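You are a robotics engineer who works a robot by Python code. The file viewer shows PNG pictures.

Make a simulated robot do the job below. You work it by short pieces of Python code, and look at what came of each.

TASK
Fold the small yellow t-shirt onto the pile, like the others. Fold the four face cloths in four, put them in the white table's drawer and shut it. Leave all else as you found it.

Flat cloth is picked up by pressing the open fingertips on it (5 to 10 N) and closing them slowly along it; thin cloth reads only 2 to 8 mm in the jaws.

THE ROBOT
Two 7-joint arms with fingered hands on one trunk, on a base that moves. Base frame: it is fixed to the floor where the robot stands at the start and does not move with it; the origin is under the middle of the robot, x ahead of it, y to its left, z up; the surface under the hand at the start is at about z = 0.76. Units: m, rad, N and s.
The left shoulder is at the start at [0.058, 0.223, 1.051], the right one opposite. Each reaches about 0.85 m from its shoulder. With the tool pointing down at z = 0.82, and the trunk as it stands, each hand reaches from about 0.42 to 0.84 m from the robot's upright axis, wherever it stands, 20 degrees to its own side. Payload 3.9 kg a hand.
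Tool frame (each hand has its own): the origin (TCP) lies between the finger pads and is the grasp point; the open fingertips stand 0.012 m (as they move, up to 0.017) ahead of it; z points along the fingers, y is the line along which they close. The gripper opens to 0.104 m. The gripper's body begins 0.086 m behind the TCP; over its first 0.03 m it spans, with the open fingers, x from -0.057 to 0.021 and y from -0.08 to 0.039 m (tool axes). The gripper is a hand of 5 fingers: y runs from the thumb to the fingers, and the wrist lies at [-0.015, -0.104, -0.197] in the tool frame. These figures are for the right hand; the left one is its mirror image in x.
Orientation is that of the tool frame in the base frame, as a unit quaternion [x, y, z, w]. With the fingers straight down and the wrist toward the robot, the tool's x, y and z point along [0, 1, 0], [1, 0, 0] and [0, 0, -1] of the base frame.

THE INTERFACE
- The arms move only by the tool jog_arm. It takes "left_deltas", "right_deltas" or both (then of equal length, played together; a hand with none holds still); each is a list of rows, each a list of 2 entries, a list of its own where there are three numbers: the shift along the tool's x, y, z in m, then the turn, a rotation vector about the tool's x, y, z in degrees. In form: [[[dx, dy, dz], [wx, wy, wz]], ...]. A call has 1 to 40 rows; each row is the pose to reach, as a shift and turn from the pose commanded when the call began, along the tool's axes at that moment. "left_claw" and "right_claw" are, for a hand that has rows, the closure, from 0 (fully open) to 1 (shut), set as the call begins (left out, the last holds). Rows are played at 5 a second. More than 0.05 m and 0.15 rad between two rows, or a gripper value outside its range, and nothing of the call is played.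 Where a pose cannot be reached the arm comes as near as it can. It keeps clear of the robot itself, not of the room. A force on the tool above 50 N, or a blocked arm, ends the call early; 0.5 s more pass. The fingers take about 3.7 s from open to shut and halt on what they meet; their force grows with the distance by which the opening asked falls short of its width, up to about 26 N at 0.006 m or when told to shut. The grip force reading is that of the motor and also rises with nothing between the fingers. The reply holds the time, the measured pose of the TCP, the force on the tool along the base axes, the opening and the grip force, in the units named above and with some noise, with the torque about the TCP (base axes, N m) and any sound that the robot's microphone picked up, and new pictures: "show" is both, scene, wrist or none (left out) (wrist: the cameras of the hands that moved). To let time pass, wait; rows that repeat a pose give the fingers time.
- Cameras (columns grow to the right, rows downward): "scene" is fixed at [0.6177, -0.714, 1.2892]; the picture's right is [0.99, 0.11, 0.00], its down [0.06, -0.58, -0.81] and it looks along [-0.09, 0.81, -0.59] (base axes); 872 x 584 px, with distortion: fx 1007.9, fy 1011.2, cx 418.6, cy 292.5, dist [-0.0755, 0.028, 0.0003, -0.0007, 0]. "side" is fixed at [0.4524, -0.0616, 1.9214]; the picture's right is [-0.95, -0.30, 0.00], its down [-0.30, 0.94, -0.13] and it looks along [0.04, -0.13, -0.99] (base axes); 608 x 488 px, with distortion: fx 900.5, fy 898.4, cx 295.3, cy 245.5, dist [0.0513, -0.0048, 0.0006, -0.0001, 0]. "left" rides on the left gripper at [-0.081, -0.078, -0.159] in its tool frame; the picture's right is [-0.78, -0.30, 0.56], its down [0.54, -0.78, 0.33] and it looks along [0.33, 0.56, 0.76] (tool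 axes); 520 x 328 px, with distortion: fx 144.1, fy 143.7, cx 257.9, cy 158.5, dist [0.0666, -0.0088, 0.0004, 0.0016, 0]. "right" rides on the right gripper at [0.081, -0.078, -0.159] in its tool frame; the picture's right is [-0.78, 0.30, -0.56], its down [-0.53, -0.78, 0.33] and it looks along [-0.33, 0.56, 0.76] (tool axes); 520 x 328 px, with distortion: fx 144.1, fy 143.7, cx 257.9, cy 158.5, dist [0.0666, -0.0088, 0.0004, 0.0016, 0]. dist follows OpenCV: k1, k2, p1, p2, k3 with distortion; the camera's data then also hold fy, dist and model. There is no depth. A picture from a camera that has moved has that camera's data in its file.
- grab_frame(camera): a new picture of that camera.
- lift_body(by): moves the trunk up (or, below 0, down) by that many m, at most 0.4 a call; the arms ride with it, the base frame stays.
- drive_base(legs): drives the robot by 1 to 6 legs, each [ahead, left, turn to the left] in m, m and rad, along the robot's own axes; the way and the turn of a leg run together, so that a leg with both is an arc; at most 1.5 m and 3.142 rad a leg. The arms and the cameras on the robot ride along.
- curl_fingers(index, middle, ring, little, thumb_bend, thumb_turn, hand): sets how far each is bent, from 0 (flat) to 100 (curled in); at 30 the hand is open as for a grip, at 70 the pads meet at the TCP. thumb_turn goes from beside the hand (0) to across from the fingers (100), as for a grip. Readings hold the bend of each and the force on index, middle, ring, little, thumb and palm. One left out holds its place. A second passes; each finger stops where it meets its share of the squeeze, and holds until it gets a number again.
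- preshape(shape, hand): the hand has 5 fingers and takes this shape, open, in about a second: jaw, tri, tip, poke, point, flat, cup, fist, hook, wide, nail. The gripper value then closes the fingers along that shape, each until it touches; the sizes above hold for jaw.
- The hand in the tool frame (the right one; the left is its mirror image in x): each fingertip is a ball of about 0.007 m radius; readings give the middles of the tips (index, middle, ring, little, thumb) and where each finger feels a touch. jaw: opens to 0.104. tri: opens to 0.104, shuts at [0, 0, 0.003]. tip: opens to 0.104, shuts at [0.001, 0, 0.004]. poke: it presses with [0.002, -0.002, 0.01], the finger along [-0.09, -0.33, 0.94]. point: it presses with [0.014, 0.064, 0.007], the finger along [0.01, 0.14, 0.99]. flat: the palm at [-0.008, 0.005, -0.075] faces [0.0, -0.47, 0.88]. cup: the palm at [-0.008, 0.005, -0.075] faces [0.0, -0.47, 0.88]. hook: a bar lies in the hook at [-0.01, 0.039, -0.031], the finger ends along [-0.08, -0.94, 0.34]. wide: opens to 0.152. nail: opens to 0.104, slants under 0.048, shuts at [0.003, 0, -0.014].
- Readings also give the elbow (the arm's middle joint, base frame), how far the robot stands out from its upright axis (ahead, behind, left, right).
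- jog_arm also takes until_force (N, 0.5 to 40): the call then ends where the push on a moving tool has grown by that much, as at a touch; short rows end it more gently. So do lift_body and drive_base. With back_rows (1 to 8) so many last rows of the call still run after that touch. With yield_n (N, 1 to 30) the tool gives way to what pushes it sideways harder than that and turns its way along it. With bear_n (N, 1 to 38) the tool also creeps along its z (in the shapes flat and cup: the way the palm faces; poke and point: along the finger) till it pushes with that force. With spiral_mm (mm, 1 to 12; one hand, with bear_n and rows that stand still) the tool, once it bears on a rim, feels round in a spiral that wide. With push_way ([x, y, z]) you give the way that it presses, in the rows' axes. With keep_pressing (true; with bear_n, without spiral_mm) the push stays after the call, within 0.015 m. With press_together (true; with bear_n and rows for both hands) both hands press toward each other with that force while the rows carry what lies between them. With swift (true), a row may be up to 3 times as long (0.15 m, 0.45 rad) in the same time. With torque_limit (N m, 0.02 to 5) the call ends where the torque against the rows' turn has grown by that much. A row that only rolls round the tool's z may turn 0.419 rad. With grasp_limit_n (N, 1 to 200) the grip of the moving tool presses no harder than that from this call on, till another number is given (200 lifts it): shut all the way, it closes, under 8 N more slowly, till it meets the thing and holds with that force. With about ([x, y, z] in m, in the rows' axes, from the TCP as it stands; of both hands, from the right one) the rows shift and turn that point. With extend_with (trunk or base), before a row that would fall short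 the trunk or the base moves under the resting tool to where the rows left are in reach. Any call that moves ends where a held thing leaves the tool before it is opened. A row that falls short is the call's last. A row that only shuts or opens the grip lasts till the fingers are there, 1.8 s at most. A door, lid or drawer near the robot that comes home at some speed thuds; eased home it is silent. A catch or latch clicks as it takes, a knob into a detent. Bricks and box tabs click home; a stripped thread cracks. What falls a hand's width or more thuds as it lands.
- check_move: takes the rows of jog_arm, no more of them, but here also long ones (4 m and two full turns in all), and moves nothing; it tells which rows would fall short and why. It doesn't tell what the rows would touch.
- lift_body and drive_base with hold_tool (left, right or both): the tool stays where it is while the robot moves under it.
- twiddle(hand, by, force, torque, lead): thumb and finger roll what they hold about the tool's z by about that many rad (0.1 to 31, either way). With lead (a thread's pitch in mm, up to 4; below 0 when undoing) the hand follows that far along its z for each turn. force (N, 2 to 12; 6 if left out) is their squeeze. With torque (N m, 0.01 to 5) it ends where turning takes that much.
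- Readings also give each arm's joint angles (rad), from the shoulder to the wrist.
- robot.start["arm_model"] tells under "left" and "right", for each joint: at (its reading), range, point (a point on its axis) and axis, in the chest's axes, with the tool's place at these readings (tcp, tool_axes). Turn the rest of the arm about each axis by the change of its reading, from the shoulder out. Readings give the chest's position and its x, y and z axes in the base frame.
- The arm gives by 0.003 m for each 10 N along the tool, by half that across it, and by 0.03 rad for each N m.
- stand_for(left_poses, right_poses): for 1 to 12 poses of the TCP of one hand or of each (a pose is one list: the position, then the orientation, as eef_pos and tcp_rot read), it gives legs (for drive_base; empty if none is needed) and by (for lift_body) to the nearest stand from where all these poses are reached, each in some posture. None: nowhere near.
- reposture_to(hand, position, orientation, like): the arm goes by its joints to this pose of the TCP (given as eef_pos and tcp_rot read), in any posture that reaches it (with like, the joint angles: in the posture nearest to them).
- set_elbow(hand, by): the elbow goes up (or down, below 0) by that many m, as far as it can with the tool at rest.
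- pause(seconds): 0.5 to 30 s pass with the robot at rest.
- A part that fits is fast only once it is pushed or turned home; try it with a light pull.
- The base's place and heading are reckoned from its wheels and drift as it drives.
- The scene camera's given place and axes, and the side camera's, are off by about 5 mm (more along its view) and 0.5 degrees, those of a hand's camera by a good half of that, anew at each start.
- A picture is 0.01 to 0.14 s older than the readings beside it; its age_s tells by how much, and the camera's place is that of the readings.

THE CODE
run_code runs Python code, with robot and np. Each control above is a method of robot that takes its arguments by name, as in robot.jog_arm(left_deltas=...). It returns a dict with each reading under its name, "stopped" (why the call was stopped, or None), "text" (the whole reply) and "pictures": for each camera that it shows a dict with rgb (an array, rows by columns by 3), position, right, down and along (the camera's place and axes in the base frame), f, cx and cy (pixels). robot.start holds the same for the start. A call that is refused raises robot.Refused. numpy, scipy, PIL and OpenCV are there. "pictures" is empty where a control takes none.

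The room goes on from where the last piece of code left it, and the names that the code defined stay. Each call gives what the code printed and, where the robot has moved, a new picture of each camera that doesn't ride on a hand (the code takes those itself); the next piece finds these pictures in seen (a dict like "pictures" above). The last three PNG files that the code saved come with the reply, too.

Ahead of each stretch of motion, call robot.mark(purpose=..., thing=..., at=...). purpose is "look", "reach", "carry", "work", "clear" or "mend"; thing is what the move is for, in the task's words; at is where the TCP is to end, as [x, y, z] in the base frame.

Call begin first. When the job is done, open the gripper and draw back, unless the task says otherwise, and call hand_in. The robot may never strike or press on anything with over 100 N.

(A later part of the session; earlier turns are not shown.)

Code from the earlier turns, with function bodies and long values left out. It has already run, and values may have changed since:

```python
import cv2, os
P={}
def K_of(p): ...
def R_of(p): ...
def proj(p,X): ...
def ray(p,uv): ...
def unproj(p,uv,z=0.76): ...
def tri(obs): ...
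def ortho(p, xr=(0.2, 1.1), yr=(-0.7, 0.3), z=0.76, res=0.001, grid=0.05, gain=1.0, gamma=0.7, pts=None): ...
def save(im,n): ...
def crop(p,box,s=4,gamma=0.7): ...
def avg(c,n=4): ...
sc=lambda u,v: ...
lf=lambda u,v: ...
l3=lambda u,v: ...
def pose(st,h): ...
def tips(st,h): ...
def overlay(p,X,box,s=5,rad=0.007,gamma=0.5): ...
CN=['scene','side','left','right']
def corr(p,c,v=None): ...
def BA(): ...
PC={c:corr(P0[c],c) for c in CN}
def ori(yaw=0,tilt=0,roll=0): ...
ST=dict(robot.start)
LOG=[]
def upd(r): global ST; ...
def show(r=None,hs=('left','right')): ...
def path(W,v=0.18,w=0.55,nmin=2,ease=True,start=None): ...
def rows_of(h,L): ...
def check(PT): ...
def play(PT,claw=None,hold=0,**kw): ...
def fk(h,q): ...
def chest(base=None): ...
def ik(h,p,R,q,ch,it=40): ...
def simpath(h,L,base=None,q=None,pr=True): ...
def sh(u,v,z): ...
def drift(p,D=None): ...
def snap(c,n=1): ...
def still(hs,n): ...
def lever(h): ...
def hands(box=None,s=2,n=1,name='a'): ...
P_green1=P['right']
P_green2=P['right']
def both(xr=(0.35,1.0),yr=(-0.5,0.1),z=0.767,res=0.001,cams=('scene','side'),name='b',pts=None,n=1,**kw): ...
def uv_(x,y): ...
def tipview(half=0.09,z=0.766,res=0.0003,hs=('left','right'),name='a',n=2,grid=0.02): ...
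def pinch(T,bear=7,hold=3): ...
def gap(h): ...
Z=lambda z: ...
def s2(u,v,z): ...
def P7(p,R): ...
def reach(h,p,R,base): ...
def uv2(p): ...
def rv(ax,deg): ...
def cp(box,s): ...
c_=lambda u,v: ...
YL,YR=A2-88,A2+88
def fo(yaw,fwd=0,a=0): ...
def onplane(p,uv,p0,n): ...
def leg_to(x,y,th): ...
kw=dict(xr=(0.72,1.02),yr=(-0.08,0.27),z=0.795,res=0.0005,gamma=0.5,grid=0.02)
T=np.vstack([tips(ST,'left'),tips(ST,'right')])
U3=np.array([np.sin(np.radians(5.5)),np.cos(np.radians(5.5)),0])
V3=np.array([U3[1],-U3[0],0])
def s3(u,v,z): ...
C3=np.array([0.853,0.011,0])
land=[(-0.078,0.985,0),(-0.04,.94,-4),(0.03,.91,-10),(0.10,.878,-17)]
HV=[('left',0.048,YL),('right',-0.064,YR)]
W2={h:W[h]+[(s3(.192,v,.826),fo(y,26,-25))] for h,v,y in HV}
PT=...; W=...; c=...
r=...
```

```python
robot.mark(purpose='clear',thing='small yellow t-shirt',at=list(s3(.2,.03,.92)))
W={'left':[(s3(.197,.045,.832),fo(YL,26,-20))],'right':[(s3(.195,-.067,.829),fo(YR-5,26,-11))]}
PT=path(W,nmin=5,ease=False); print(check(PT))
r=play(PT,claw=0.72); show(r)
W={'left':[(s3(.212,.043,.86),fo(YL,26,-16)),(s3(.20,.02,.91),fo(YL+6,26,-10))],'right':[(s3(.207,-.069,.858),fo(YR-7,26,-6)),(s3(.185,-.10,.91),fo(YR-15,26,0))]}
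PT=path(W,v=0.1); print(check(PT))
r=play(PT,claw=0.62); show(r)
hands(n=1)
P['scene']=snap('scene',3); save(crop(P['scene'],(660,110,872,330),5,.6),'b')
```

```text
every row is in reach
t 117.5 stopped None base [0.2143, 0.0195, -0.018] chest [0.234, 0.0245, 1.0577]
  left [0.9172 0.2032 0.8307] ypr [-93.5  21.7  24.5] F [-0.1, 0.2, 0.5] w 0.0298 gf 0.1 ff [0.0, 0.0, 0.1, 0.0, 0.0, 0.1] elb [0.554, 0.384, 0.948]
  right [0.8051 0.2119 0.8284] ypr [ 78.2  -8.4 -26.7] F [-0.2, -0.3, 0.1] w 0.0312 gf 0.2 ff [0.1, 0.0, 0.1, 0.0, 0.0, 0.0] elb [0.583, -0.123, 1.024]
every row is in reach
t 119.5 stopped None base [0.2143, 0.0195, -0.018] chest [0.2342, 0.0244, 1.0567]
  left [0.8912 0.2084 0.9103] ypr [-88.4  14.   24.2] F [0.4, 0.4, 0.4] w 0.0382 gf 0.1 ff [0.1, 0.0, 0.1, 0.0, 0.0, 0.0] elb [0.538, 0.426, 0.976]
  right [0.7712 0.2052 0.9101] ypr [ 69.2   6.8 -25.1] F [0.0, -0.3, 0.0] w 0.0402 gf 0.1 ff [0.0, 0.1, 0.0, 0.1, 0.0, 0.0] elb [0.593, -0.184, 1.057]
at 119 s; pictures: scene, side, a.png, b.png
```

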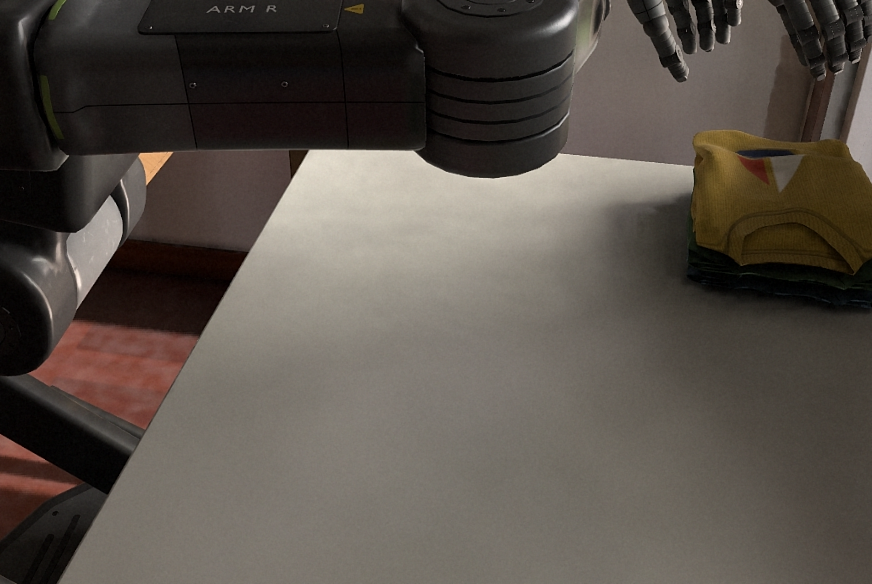

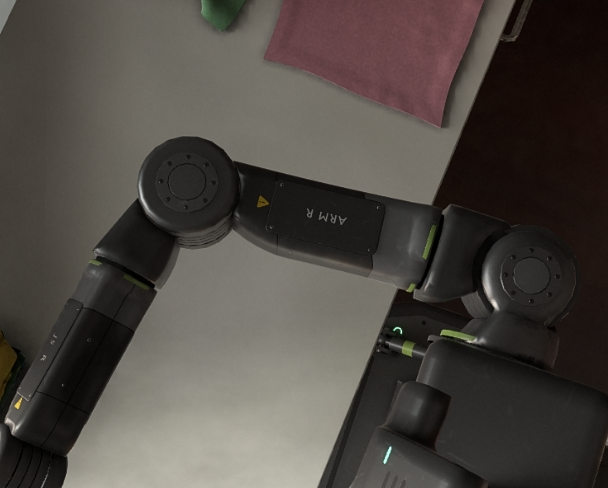

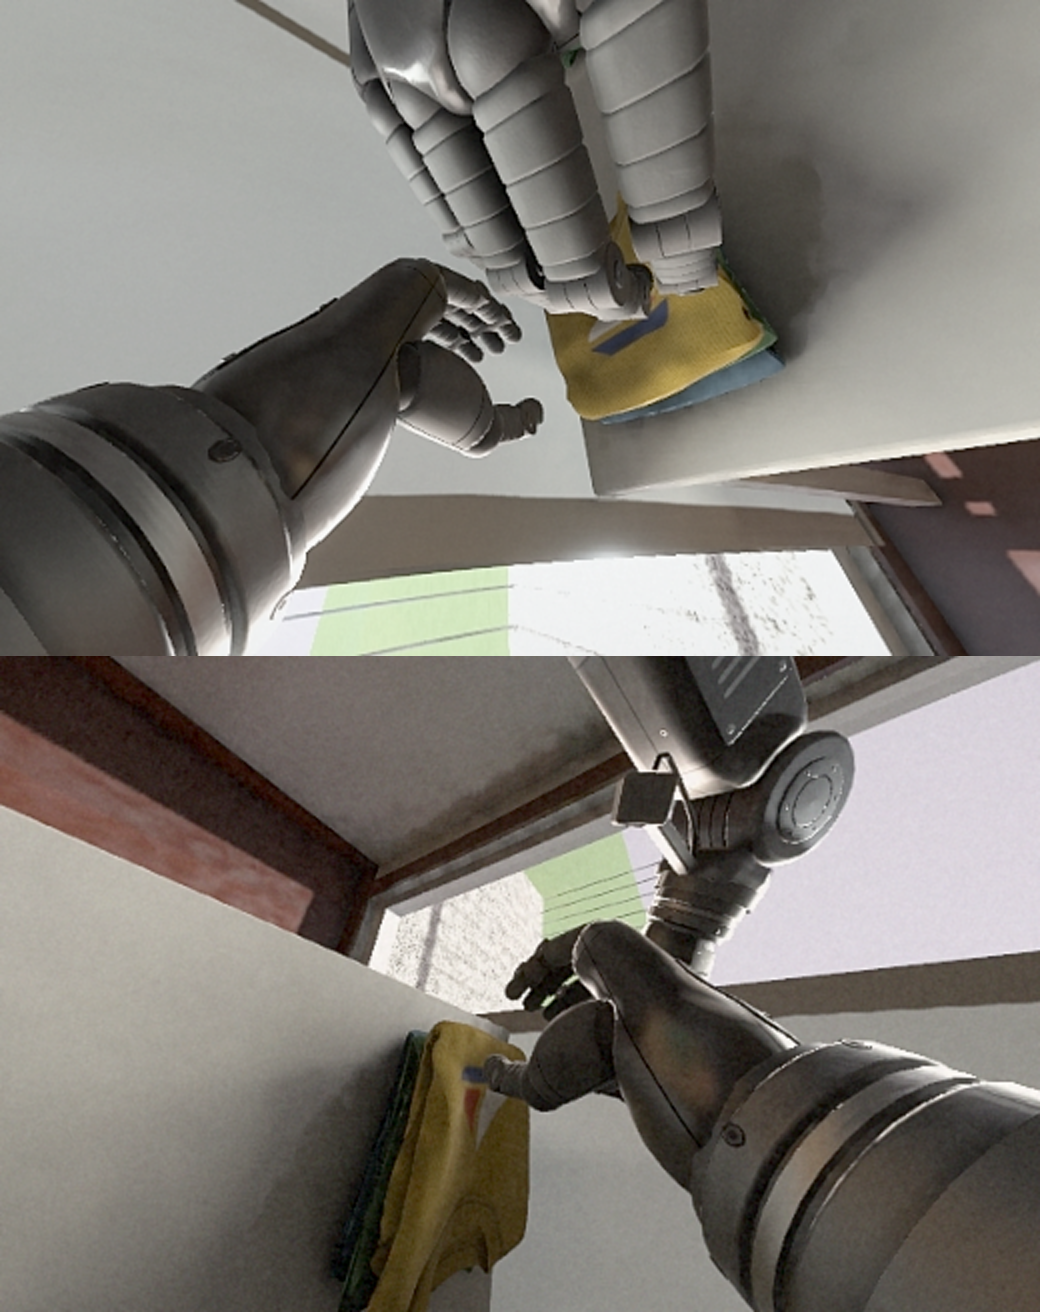

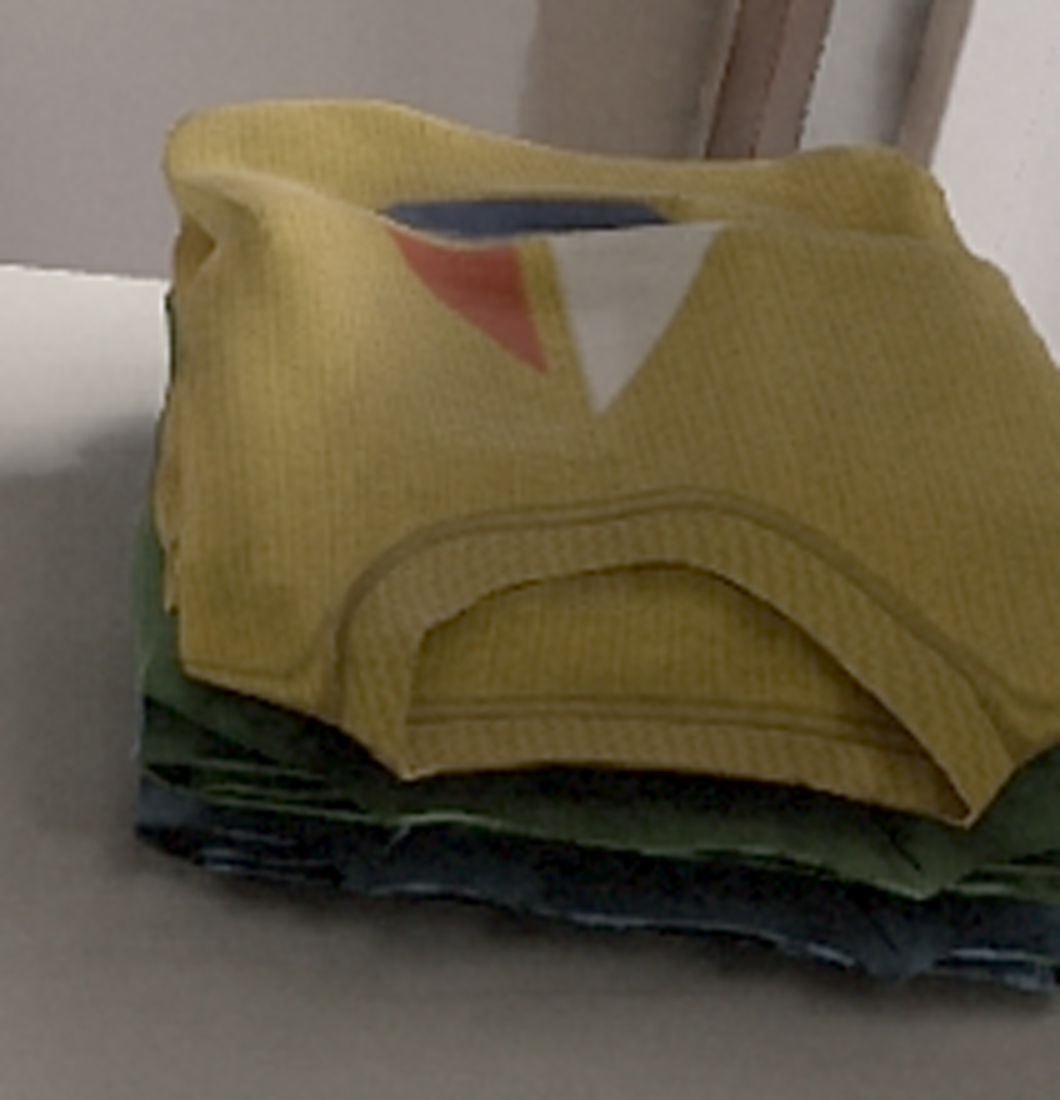

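```python
for c in('left','right'): P[c]=snap(c,3)
save(np.hstack([crop(P['left'],(265,125,405,225),6,.6),cv2.resize(crop(P['right'],(155,170,295,328),6,.6),(532,600))]),'a')
save(crop(P['right'],(155,170,295,328),7,.6),'b')
```

```text
at 119 s; pictures: a.png, b.png
```

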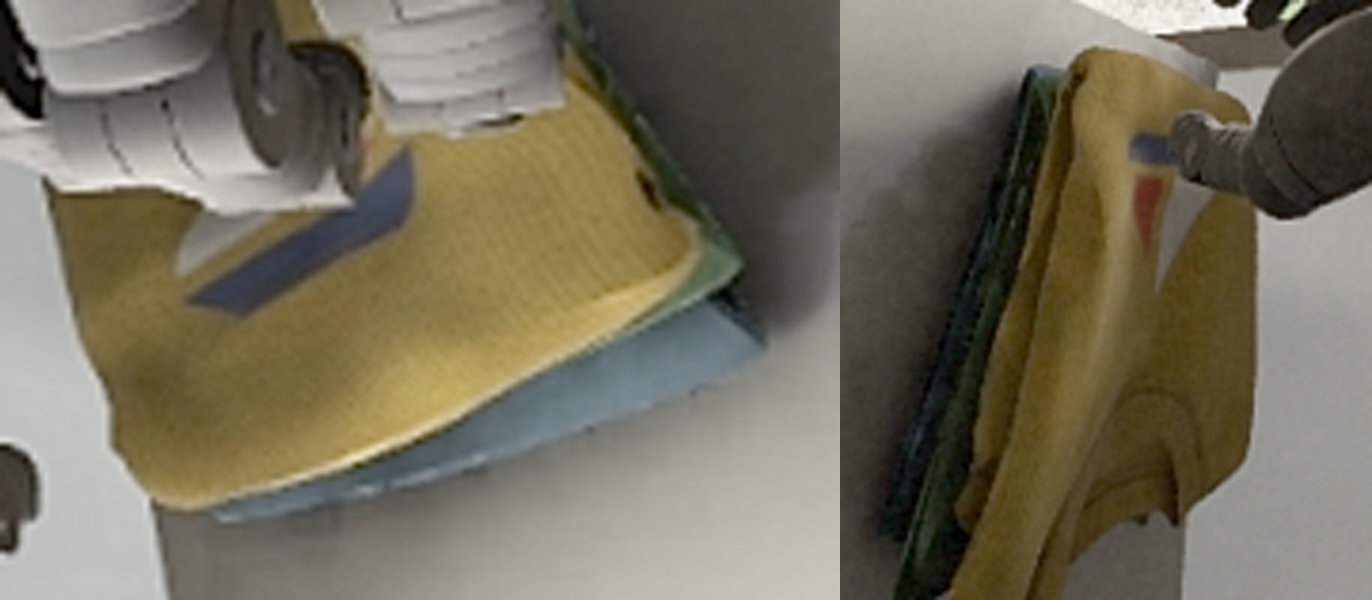

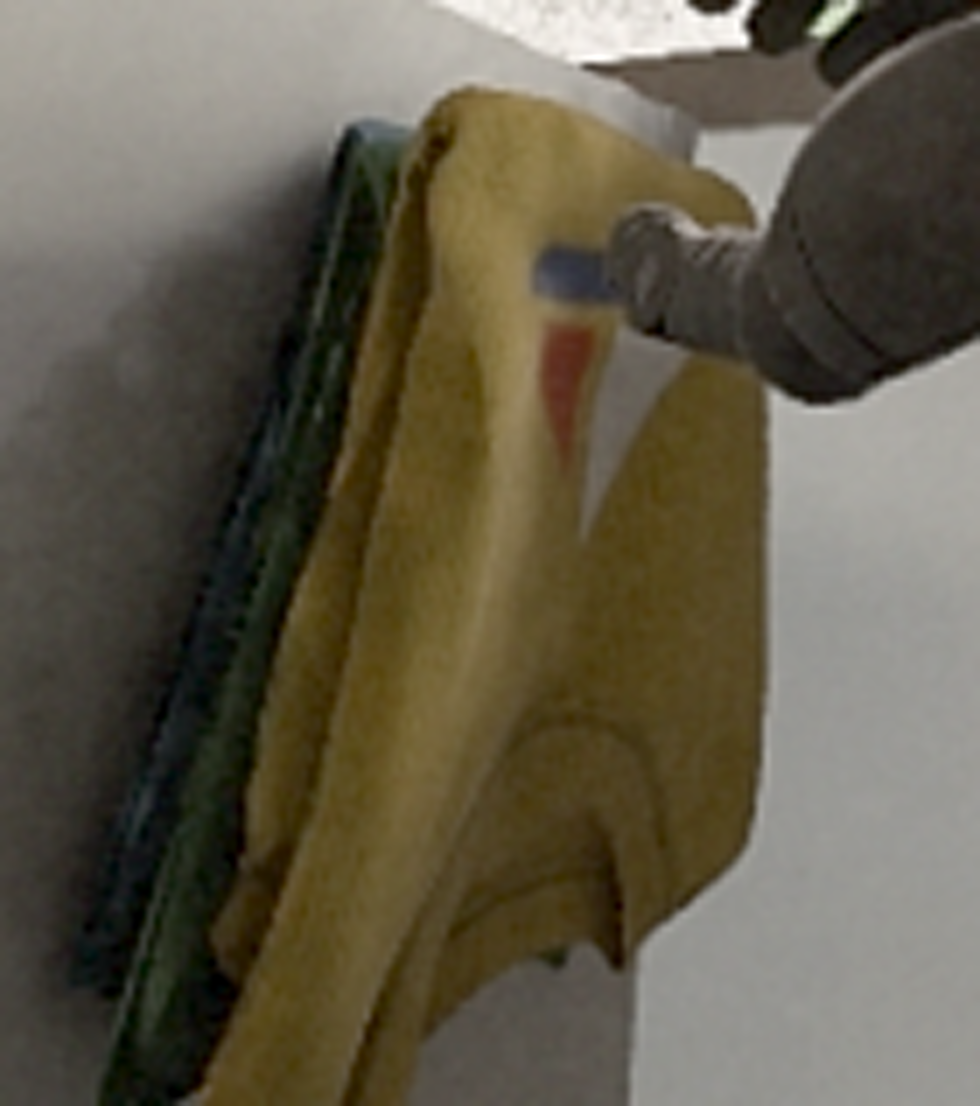

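```python
a=cp((660,110),5); b=cp((155,170),7); c_=cp((265,125),6)
for nm,o in [('sail tip',[(P['scene'],a(600,414)),(P['right'],b(585,545))]),('red tip',[(P['scene'],a(545,374)),(P['right'],b(568,470))]),
 ('collar far',[(P['scene'],a(972,826)),(P['right'],b(622,968))]),('green collar far',[(P['scene'],a(922,896)),(P['right'],b(555,965))]),
 ('collar mid',[(P['scene'],a(680,560)),(P['right'],b(585,800))]),
 ('hull near',[(P['right'],b(533,290)),(P['left'],c_(410,147))]),('hull n2',[(P['right'],b(545,250)),(P['left'],c_(408,222)),(P['scene'],a(400,203))]),
 ('hull far',[(P['scene'],a(635,200)),(P['left'],c_(243,317))]),('fold near',[(P['scene'],a(172,130)),(P['left'],c_(697,240)),(P['right'],b(450,100))])]:
    X,e=tri(o); print(nm,X.round(3),e)
```

```text
sail tip [0.857 0.112 0.822] [array([-0.2,  0.2]), array([ 0.1, -0. ])]
red tip [0.85  0.129 0.82 ] [array([-0.2,  0.2]), array([ 0.2, -0. ])]
collar far [0.905 0.01  0.806] [array([ 0.8, -0.7]), array([-0.5,  0.2])]
green collar far [0.899 0.01  0.79 ] [array([-0.5,  0.5]), array([ 0.3, -0.1])]
collar mid [0.861 0.06  0.824] [array([ 0., -0.]), array([-0.,  0.])]
hull near [0.821 0.173 0.828] [array([-0.1, -0.1]), array([-0.2, -0. ])]
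hull n2 [0.831 0.185 0.824] [array([ 0.8, -1. ]), array([-0.5, -0.8]), array([-0.7,  1.8])]
hull far [0.877 0.185 0.83 ] [array([ 0.8, -0.4]), array([ 0.5, -0.2])]
fold near [0.792 0.218 0.821] [array([-0.2,  1.1]), array([-1.1, -0.9]), array([ 0.3, -0.9])]
at 119 s; pictures: none, as the robot has not moved
```

```python
def cam_at(h,p,R):
    p0,R0_=pose(robot.start,h); b=robot.start['pictures'][h]; q=dict(b); D=R*R0_.inv()
    q['position']=p+D.apply(b['position']-p0)
    for k in('right','down','along'): q[k]=D.apply(b[k])
    return corr(q,h)
c1=PC['right']; c2=cam_at('right',*pose(LOG[0],'right')); c2=drift(c2,[0.001,-0.003,0])
c0=cp((200,190),7)
for nm,u1,u2 in [('handle L',c0(507,540),l3(661,742)),('handle R',c0(703,652),l3(770,789))]:
    print(nm,tri([(c1,u1),(c2,u2)]))
print('bin',unproj(c2,[l3(950,935),l3(1045,945),l3(945,980)],0.0).round(2),unproj(c2,[l3(950,935),l3(1045,945)],0.3).round(2))
print('table corners',unproj(c2,[l3(1038,866),l3(1022,408)],0.76).round(3))
print('blue',unproj(c2,[l3(818,708),l3(1021,828),l3(877,502)],0.763).round(3))
print('pink',unproj(c2,[l3(470,549),l3(665,303),l3(803,698)],0.763).round(3))
print('drawer bits',[unproj(c1,[c0(130,240),c0(335,430),c0(345,385),c0(1085,785)],z).round(3) for z in (0.6,0.66,0.72)])
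kw=dict(xr=(0.6,0.95),yr=(-0.95,-0.38),z=0.775,res=0.0005,gamma=0.6)
save(np.vstack([ortho(P_green1,**kw),ortho(P_green2,**kw)]),'a')
```

```text
handle L (array([ 0.29933176, -0.59867877,  0.66256036]), [array([ 0. , -0.4]), array([-0.1,  0.4])])
handle R (array([ 0.28926235, -0.71208097,  0.66475499]), [array([0. , 0.2]), array([ 0. , -0.2])])
bin [[ 0.07 -1.82  0.  ]
 [ 0.09 -2.23  0.  ]
 [-0.01 -1.8   0.  ]] [[ 0.14 -1.43  0.3 ]
 [ 0.15 -1.73  0.3 ]]
table corners [[ 0.295 -0.95   0.76 ]
 [ 0.907 -1.004  0.76 ]]
blue [[ 0.35  -0.674  0.763]
 [ 0.318 -0.925  0.763]
 [ 0.557 -0.708  0.763]]
pink [[ 0.367 -0.409  0.763]
 [ 0.62  -0.428  0.763]
 [ 0.352 -0.658  0.763]]
drawer bits [array([[ 0.347, -0.421,  0.6  ],
       [ 0.312, -0.545,  0.6  ],
       [ 0.329, -0.543,  0.6  ],
       [ 0.304, -1.106,  0.6  ]]), array([[ 0.339, -0.4  ,  0.66 ],
       [ 0.31 , -0.508,  0.66 ],
       [ 0.324, -0.507,  0.66 ],
       [ 0.302, -0.997,  0.66 ]]), array([[ 0.332, -0.38 ,  0.72 ],
       [ 0.307, -0.472,  0.72 ],
       [ 0.319, -0.471,  0.72 ],
       [ 0.301, -0.888,  0.72 ]])]
at 119 s; pictures: a.png
```

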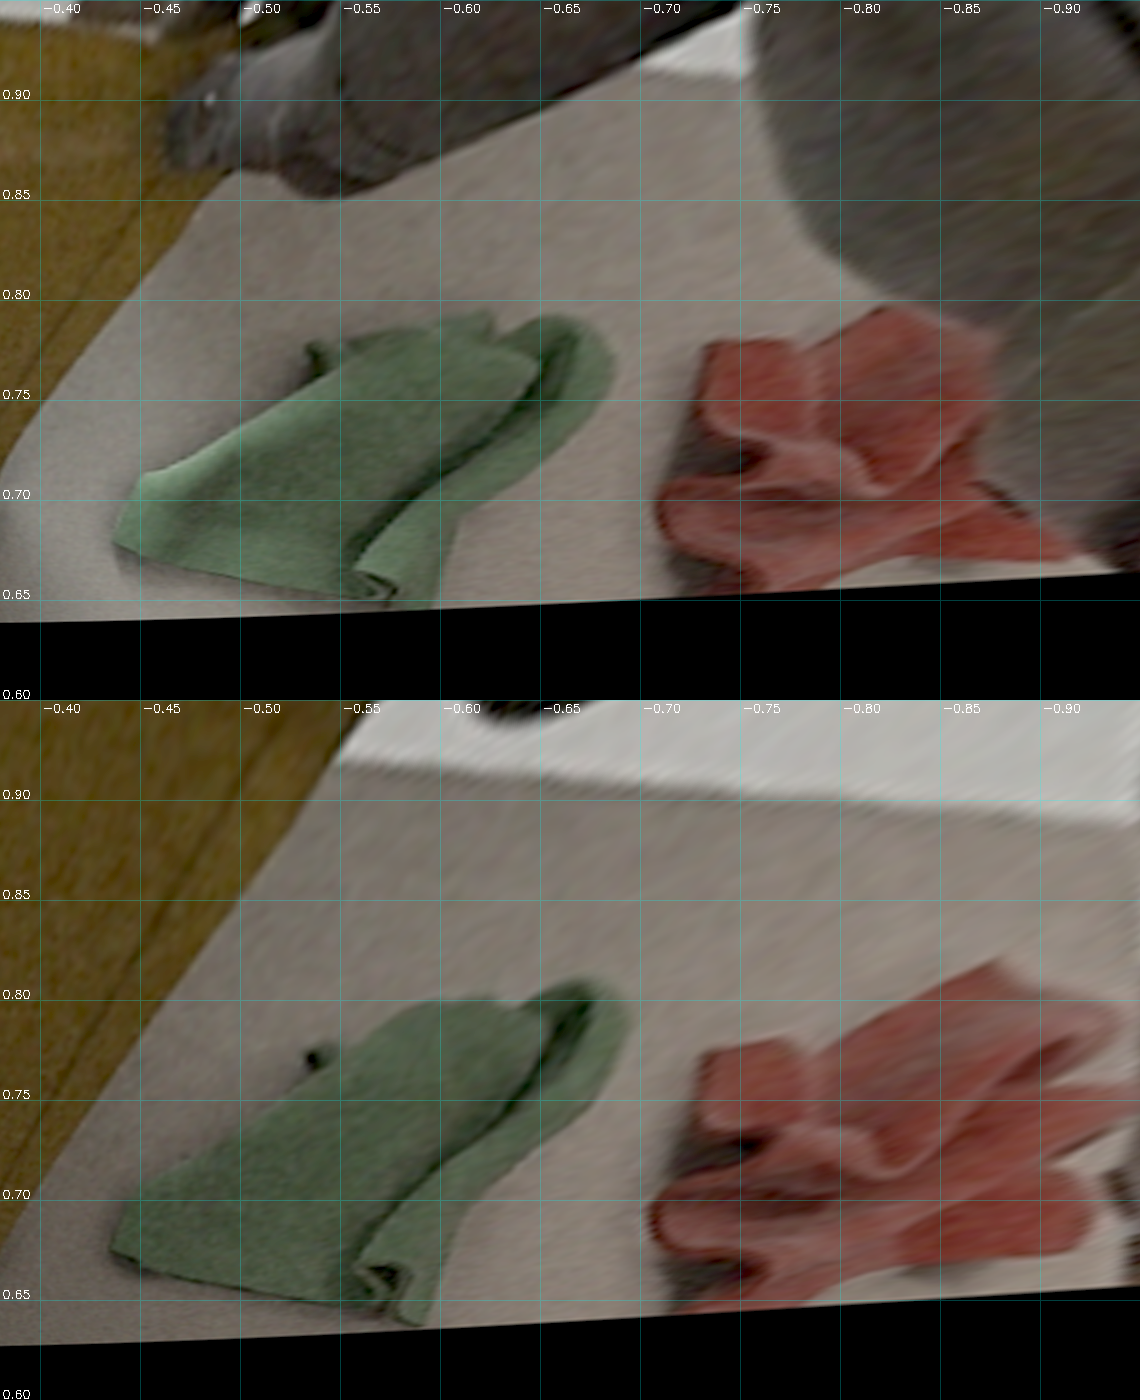

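```python
def rb(a,l,z,base=None):
    b=ST['robot x, y, heading'] if base is None else base
    return np.array([b[0]+a*np.cos(b[2])-l*np.sin(b[2]),b[1]+a*np.sin(b[2])+l*np.cos(b[2]),z])
W={'left':[(rb(.63,.21,.95),ori(-55,15,10)),(rb(.53,.17,.97),ori(-15,10))],'right':[(rb(.52,.02,.95),ori(35,10,-10)),(rb(.42,-.30,.95),ori(-45,15))]}
PT=path(W,v=0.2,w=0.65); print(len(PT['left']),check(PT))
robot.mark(purpose='clear',thing='small yellow t-shirt',at=list(rb(.42,-.3,.95)))
r=play(PT); show(r)
robot.mark(purpose='reach',thing="white table's drawer",at=[0.294,-0.655,0.663])
r=upd(robot.drive_base(legs=[leg_to(0.0,-0.16,-0.08)])); show(r)
hands(n=2)
save(ortho(P['right'],xr=(-1.3,0.6),yr=(-2.0,0.3),z=0.0,res=0.002,grid=0.2,gamma=0.5),'b')
```

```text
18 every row is in reach
t 124.3 stopped None base [0.2143, 0.0195, -0.018] chest [0.233, 0.0223, 1.0561]
  left [0.7479 0.179  0.9693] ypr [-14.7  10.    0.2] F [0.3, 0.2, -0.1] w 0.0382 gf 0.0 ff [0.0, 0.0, 0.0, 0.1, 0.1, 0.0] elb [0.503, 0.479, 1.022]
  right [ 0.6284 -0.2877  0.9514] ypr [-44.9  15.   -0. ] F [0.1, 0.0, 0.2] w 0.0402 gf 0.1 ff [0.0, 0.0, 0.0, 0.0, 0.0, 0.1] elb [0.419, -0.48, 1.132]
t 126.7 stopped None base [-0.0009, -0.1461, -0.088] chest [0.0177, -0.1474, 1.0562]
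  left [ 0.5415 -0.0246  0.97  ] ypr [-18.5  10.1   0.2] F [0.4, 0.1, 0.1] w 0.0382 gf 0.0 ff [0.0, 0.0, 0.0, 0.1, 0.0, 0.1] elb [0.318, 0.292, 1.022]
  right [ 0.3918 -0.4827  0.9517] ypr [-48.7  15.   -0. ] F [0.1, -0.1, 0.1] w 0.0402 gf 0.2 ff [0.1, 0.0, 0.0, 0.0, 0.0, 0.0] elb [0.171, -0.66, 1.132]
at 127 s; pictures: scene, side, a.png, b.png
```

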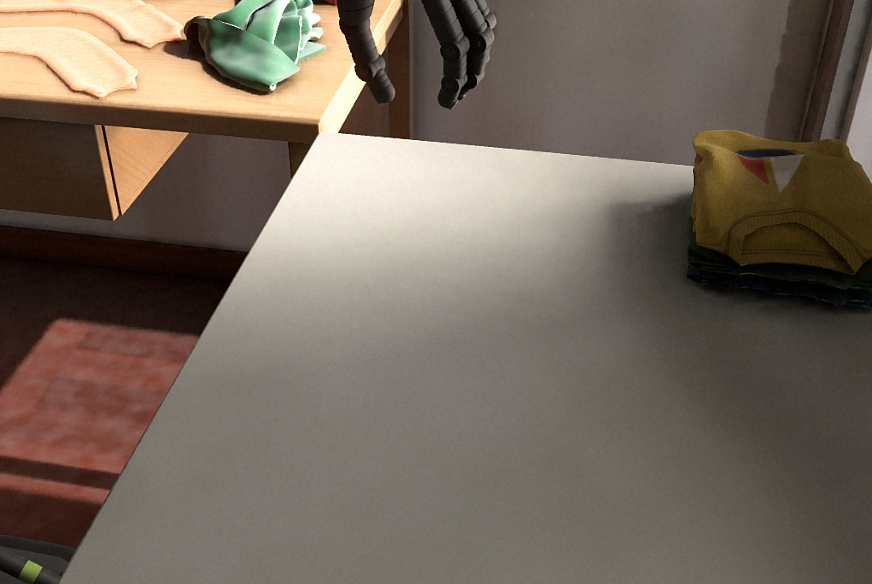

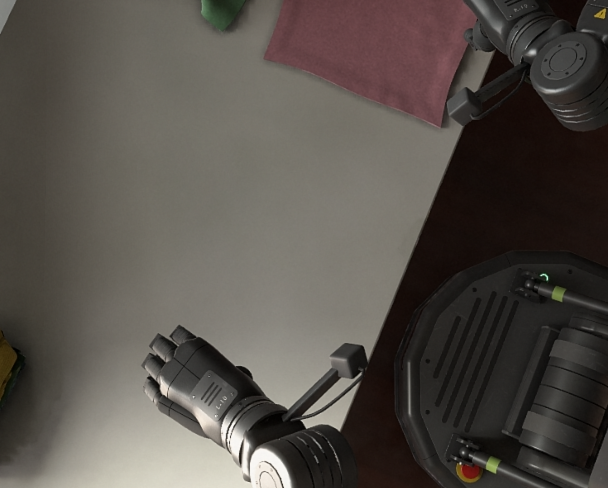

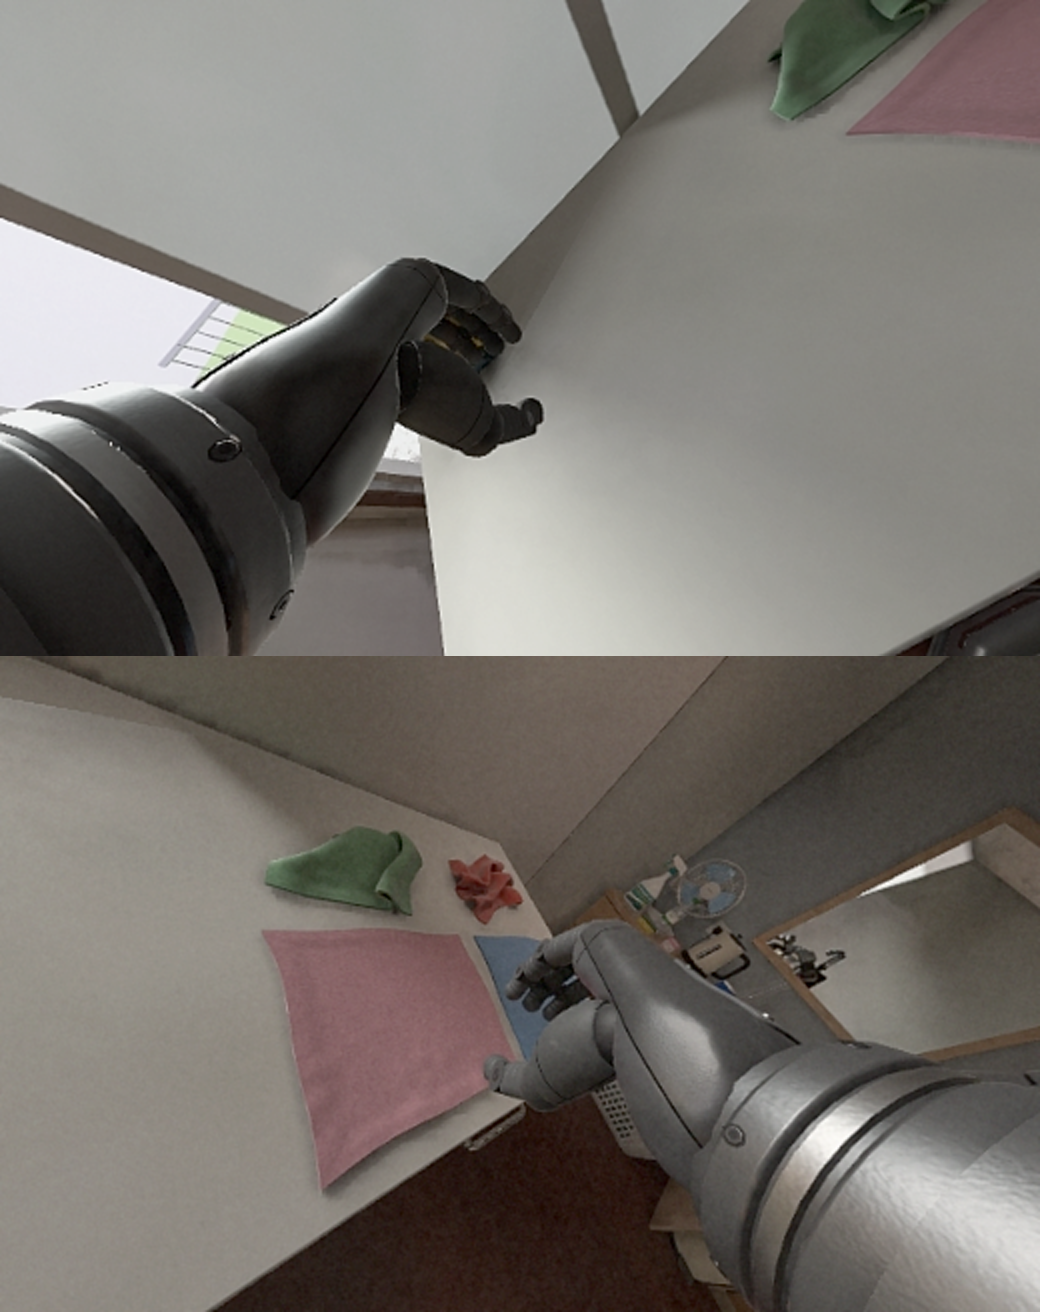

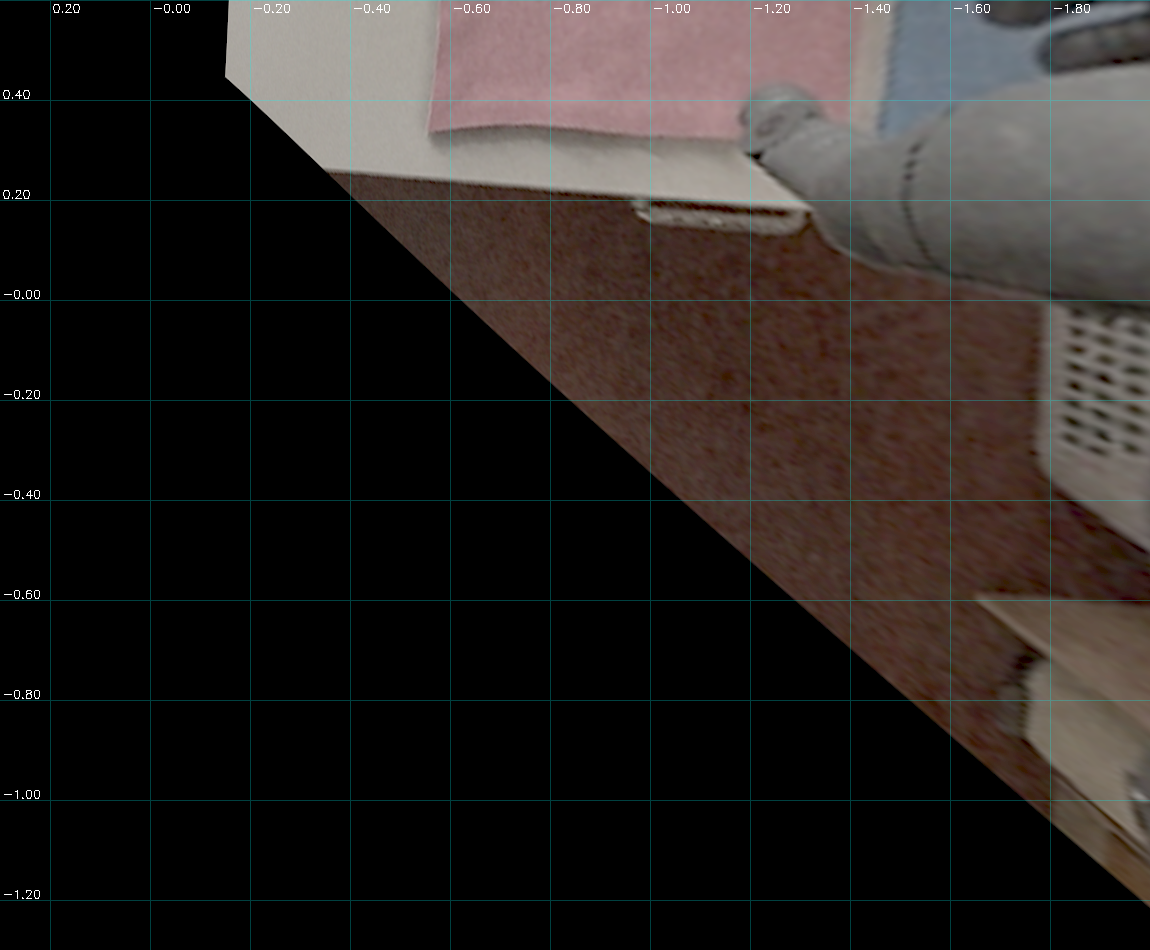

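```python
P_look=P['right']
TA=-4.5; TU=np.array([np.sin(np.radians(4.5)),np.cos(np.radians(4.5)),0]); TV=np.array([TU[1],-TU[0],0])
HD=np.array([0.292,-0.655,0.663])
qn=[0.9,0.8,-1.0,2.0,0.2,-1.3,1.0]
for base in [(-0.15,-0.42,-0.08),(-0.17,-0.48,-0.08)]:
    print(base)
    simpath('right',[(rb(.42,-.25,.85,base),ori(TA,20))]+[(HD-d*TV,ori(TA,t)) for d,t in[(0,35),(.07,35),(.14,35),(.22,30)]],base,q=qn)
for d,t in [(0.2,30),(0.22,20)]:
    print(robot.stand_for(right_poses=[P7(HD,ori(TA,35)),P7(HD-d*TV,ori(TA,t))])['text'])
base=(-0.17,-0.62,-0.08)
for h,x,y in [('left',.27,TA-88),('right',.175,TA+88)]:
    simpath(h,[([x+.22,-.54,.775],ori(y)),([x+.2,-.54,.92],ori(y)),([x,-.70,.80],ori(y)),([x,-.56,.64],ori(y))],base,q=[1.2,.6,-1.2,1.8,.8,-1.2,-.3])
```

```text
(-0.15, -0.42, -0.08)
right [ 0.249 -0.703  0.85 ] err 0.058 q [ 0.74  1.34 -0.77  2.49  0.37 -1.28  1.29] elb [-0.08 -0.96  0.98]
right [ 0.292 -0.655  0.663] err 0.000 q [ 0.36  0.89 -1.05  2.09 -0.73 -1.03  1.61] elb [-0.08 -0.89  0.84]
right [ 0.222 -0.65   0.663] err 0.000 q [ 0.18  0.96 -1.08  2.22 -0.9  -1.13  1.67] elb [-0.12 -0.9   0.85]
right [ 0.152 -0.644  0.663] err 0.000 q [-0.    1.   -1.13  2.31 -1.11 -1.22  1.74] elb [-0.16 -0.91  0.86]
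right [ 0.073 -0.638  0.663] err 0.000 q [-0.19  1.05 -1.2   2.39 -1.25 -1.31  1.76] elb [-0.19 -0.92  0.88]
(-0.17, -0.48, -0.08)
right [ 0.229 -0.763  0.85 ] err 0.058 q [ 0.74  1.34 -0.77  2.49  0.37 -1.28  1.29] elb [-0.1  -1.02  0.98]
right [ 0.292 -0.655  0.663] err 0.000 q [ 0.45  0.71 -1.12  2.03 -0.7  -1.13  1.5 ] elb [-0.07 -0.91  0.8 ]
right [ 0.222 -0.65   0.663] err 0.000 q [ 0.29  0.76 -1.16  2.17 -0.86 -1.22  1.52] elb [-0.11 -0.92  0.8 ]
right [ 0.152 -0.644  0.663] err 0.000 q [ 0.12  0.79 -1.21  2.27 -1.06 -1.29  1.56] elb [-0.15 -0.92  0.81]
right [ 0.073 -0.638  0.663] err 0.000 q [-0.07  0.82 -1.27  2.36 -1.19 -1.36  1.54] elb [-0.2  -0.93  0.82]
legs: []
by: 0.0
legs: []
by: 0.0
left [ 0.49  -0.54   0.775] err 0.000 q [ 1.46  0.29 -1.06  0.63  1.69 -1.41 -1.31] elb [ 0.22 -0.35  0.97]
left [ 0.47 -0.54  0.92] err 0.000 q [ 1.66  0.38 -1.06  0.86  1.76 -1.57 -1.05] elb [ 0.22 -0.32  1.03]
left [ 0.27 -0.7   0.8 ] err 0.000 q [ 1.36  0.41 -1.26  1.75  1.43 -1.15 -0.3 ] elb [ 0.2  -0.31  0.94]
left [ 0.27 -0.56  0.64] err 0.000 q [ 1.04  0.74 -1.3   1.71  1.48 -0.92 -0.77] elb [ 0.12 -0.21  0.89]
right [ 0.395 -0.54   0.775] err 0.000 q [ 1.36 -0.   -1.12  1.01  1.42 -1.21 -0.7 ] elb [ 0.18 -0.85  0.94]
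right [ 0.375 -0.54   0.92 ] err 0.000 q [ 1.6   0.03 -1.08  1.15  1.53 -1.38 -0.49] elb [ 0.19 -0.86  1.01]
right [ 0.175 -0.7    0.8  ] err 0.000 q [ 1.16  0.77 -1.1   2.22  1.41 -1.21 -0.23] elb [ 0.06 -1.08  0.92]
right [ 0.175 -0.56   0.64 ] err 0.000 q [ 0.94  0.34 -1.38  1.83  0.93 -1.01 -0.18] elb [ 0.08 -0.95  0.83]
at 127 s; pictures: scene, side
```

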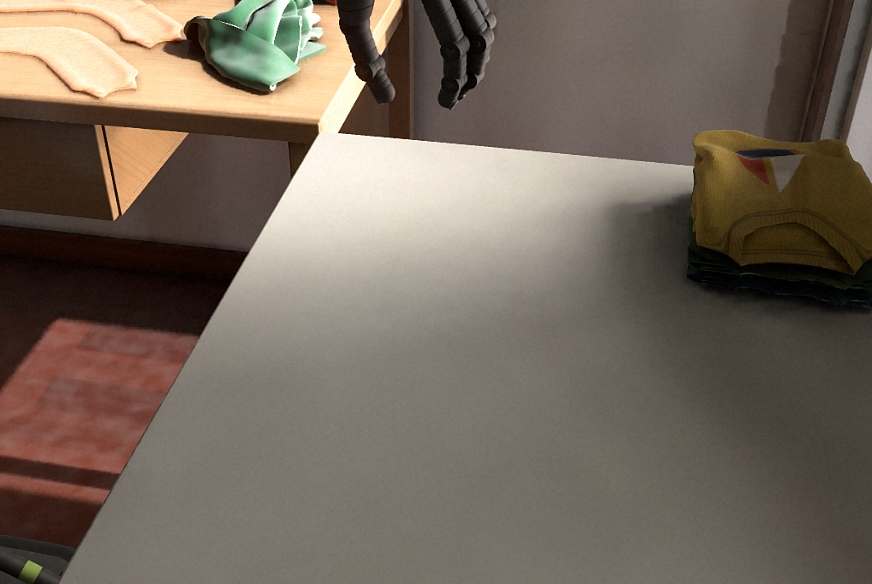

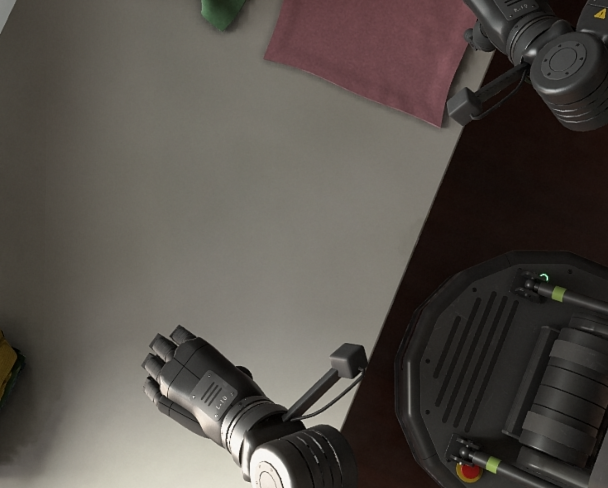

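```python
robot.mark(purpose='reach',thing="white table's drawer",at=[0.294,-0.655,0.663])
r=upd(robot.drive_base(legs=[leg_to(-0.16,-0.40,-0.08)])); show(r)
P['right']=snap('right',2); P_look2=P['right']
save(crop(P['right'],(0,0,520,328),3),'a')
pre=HD-0.045*TV+Z(0.05)
W={'right':[(HD-0.06*TV+Z(.17)+[0,-.03,0],ori(-20,22)),(pre,ori(TA,38))]}
PT=path(W); print(check(PT))
W2={'right':W['right']+[(HD,ori(TA,38)),(HD-.22*TV,ori(TA,30))]}; print(check(path(W2)))
```

```text
t 129.2 stopped None base [-0.1566, -0.3879, -0.076] chest [-0.1366, -0.3907, 1.0561]
  left [ 0.3858 -0.262   0.9697] ypr [-17.8  10.    0.3] F [0.3, 0.4, 0.1] w 0.0382 gf 0.0 ff [0.0, 0.1, 0.1, 0.1, 0.0, 0.0] elb [0.158, 0.052, 1.022]
  right [ 0.2414 -0.7216  0.9514] ypr [-48.1  15.    0. ] F [0.0, -0.1, 0.3] w 0.0402 gf 0.1 ff [0.0, 0.0, 0.0, 0.1, 0.0, 0.1] elb [0.022, -0.902, 1.132]
right hand would fall short: row 2, 3, 4, 5, 6, 7, 8, 9, 10, 11 (row 2: joint 4 at its end (1 is at the shoulder); short by 0.006 m and 0.017 rad; another posture of the arm reaches the last pose; with extend_with the robot looks for a place from which the rows are in reach)
right hand would fall short: row 2, 3, 4, 5, 6, 7, 8, 9, 10, 11, 12, 13, 14, 15, 16, 17, 18, 19, 20, 21, 22 (row 2: joint 4 at its end (1 is at the shoulder); short by 0.003 m and 0.017 rad; another posture of the arm reaches the last pose; with extend_with the robot looks for a place from which the rows are in reach)
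at 129 s; pictures: scene, side, a.png
```

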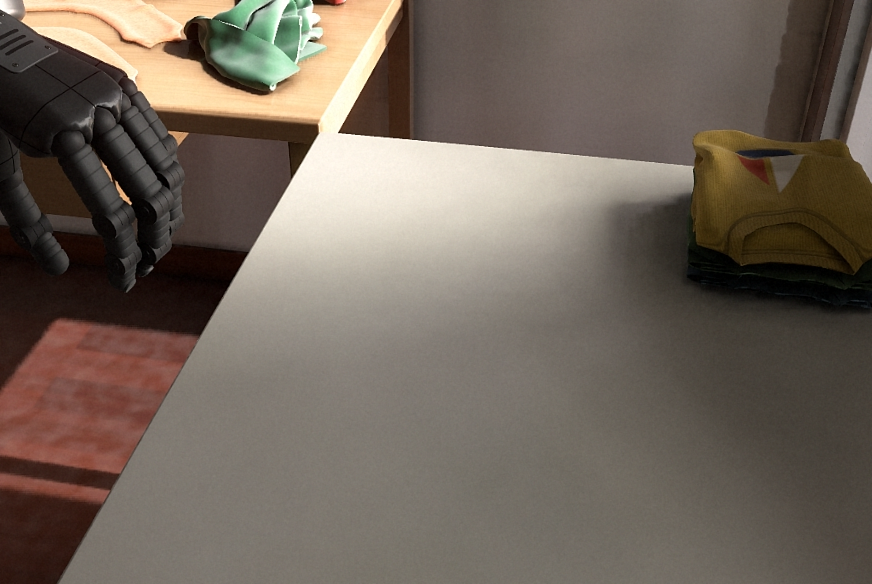

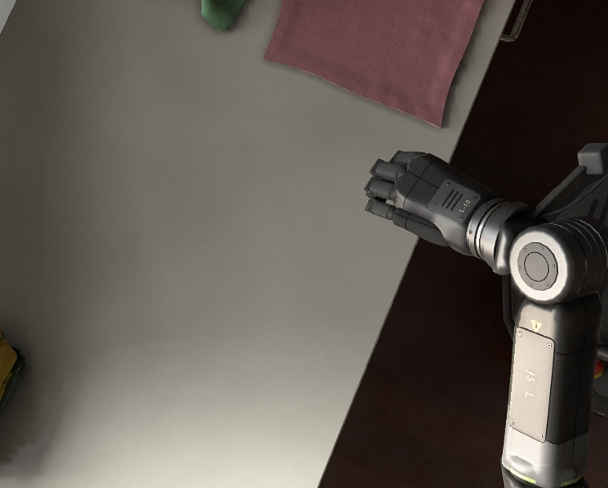

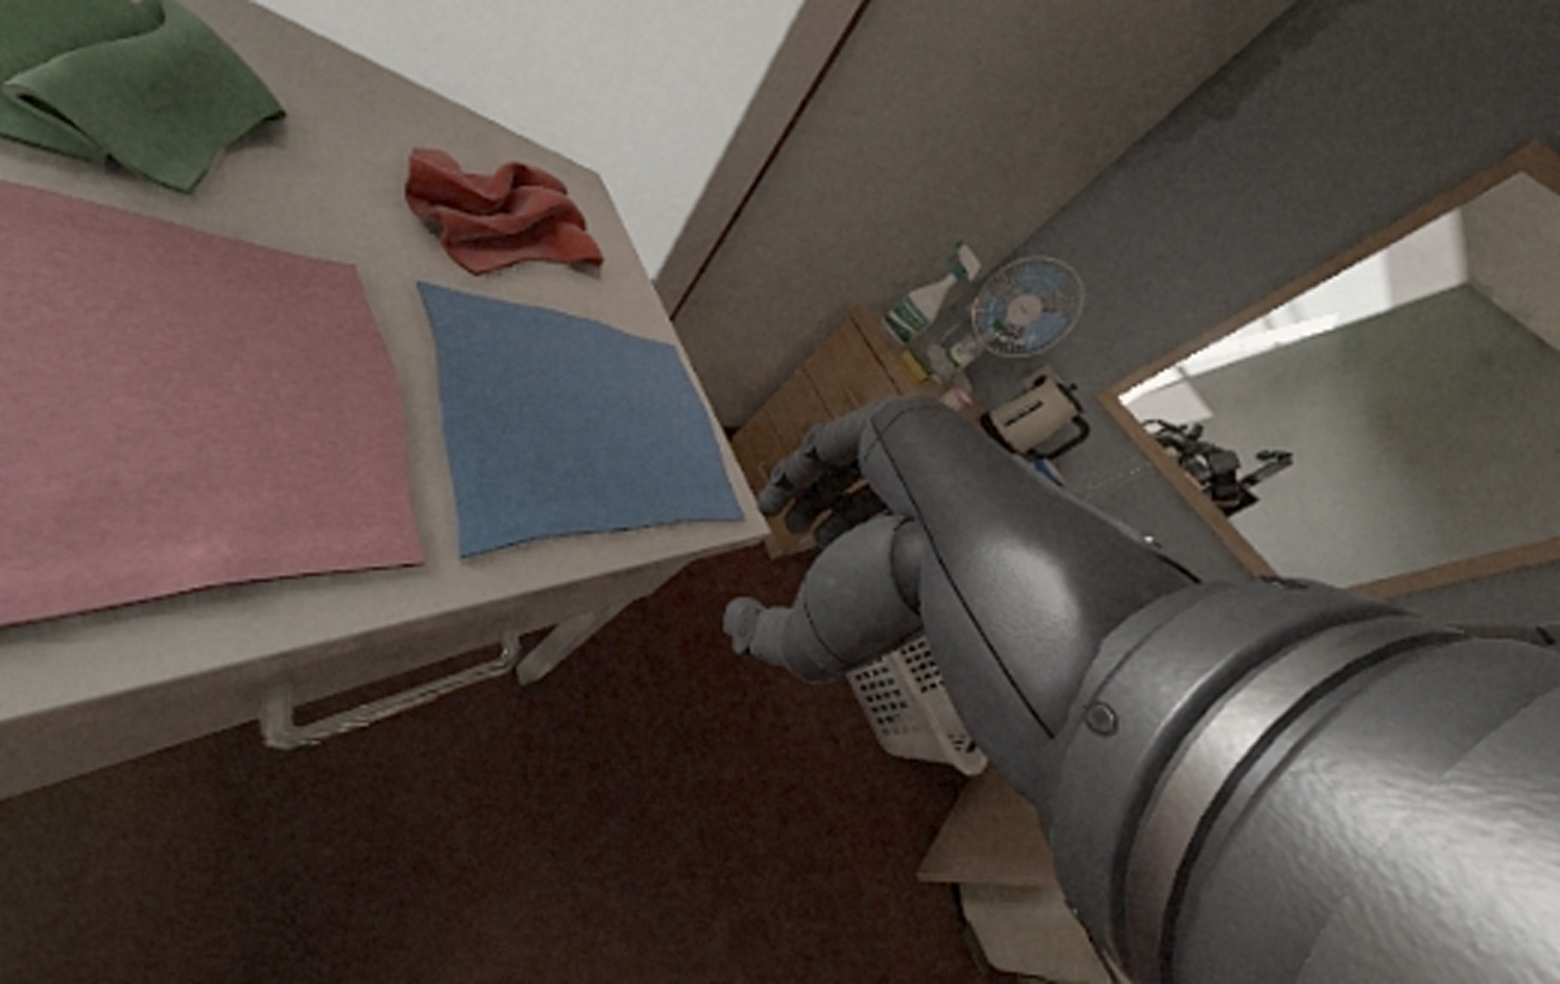

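```python
kw=dict(xr=(0.25,0.95),yr=(-1.05,-0.35),z=0.762,res=0.0008,gamma=0.6)
save(ortho(P_look2,**kw),'a')
pre=HD-0.05*TV+Z(0.045)
for mid in [[([0.255,-0.72,0.86],ori(-45,12)),([0.245,-0.68,0.77],ori(-25,20))],[([0.265,-0.73,0.86],ori(-48,8)),([0.25,-0.69,0.77],ori(-30,15))]]:
    W={'right':mid+[(pre,ori(TA,35))]}
    PT=path(W); c=check(PT); print(c)
    W2={'right':W['right']+[(HD,ori(TA,35)),(HD-.22*TV,ori(TA,30))]}; print(check(path(W2)))
    if c.startswith('every'): break
if c.startswith('every'):
    r=play(PT,claw=0.62); show(r,['right'])
    P['right']=snap('right',3); P_h=P['right']; save(crop(P['right'],(0,0,520,328),3,.55),'b')
```

```text
every row is in reach
every row is in reach
t 132.2 stopped None base [-0.1566, -0.388, -0.074] chest [-0.1368, -0.3903, 1.0568]
  right [ 0.2418 -0.651   0.7077] ypr [-4.4 35.  -0.1] F [-0.1, -0.5, 0.3] w 0.0402 gf 0.0 ff [0.0, 0.0, 0.0, 0.0, 0.1, 0.0] elb [0.003, -0.909, 0.964]
at 132 s; pictures: scene, side, a.png, b.png
```

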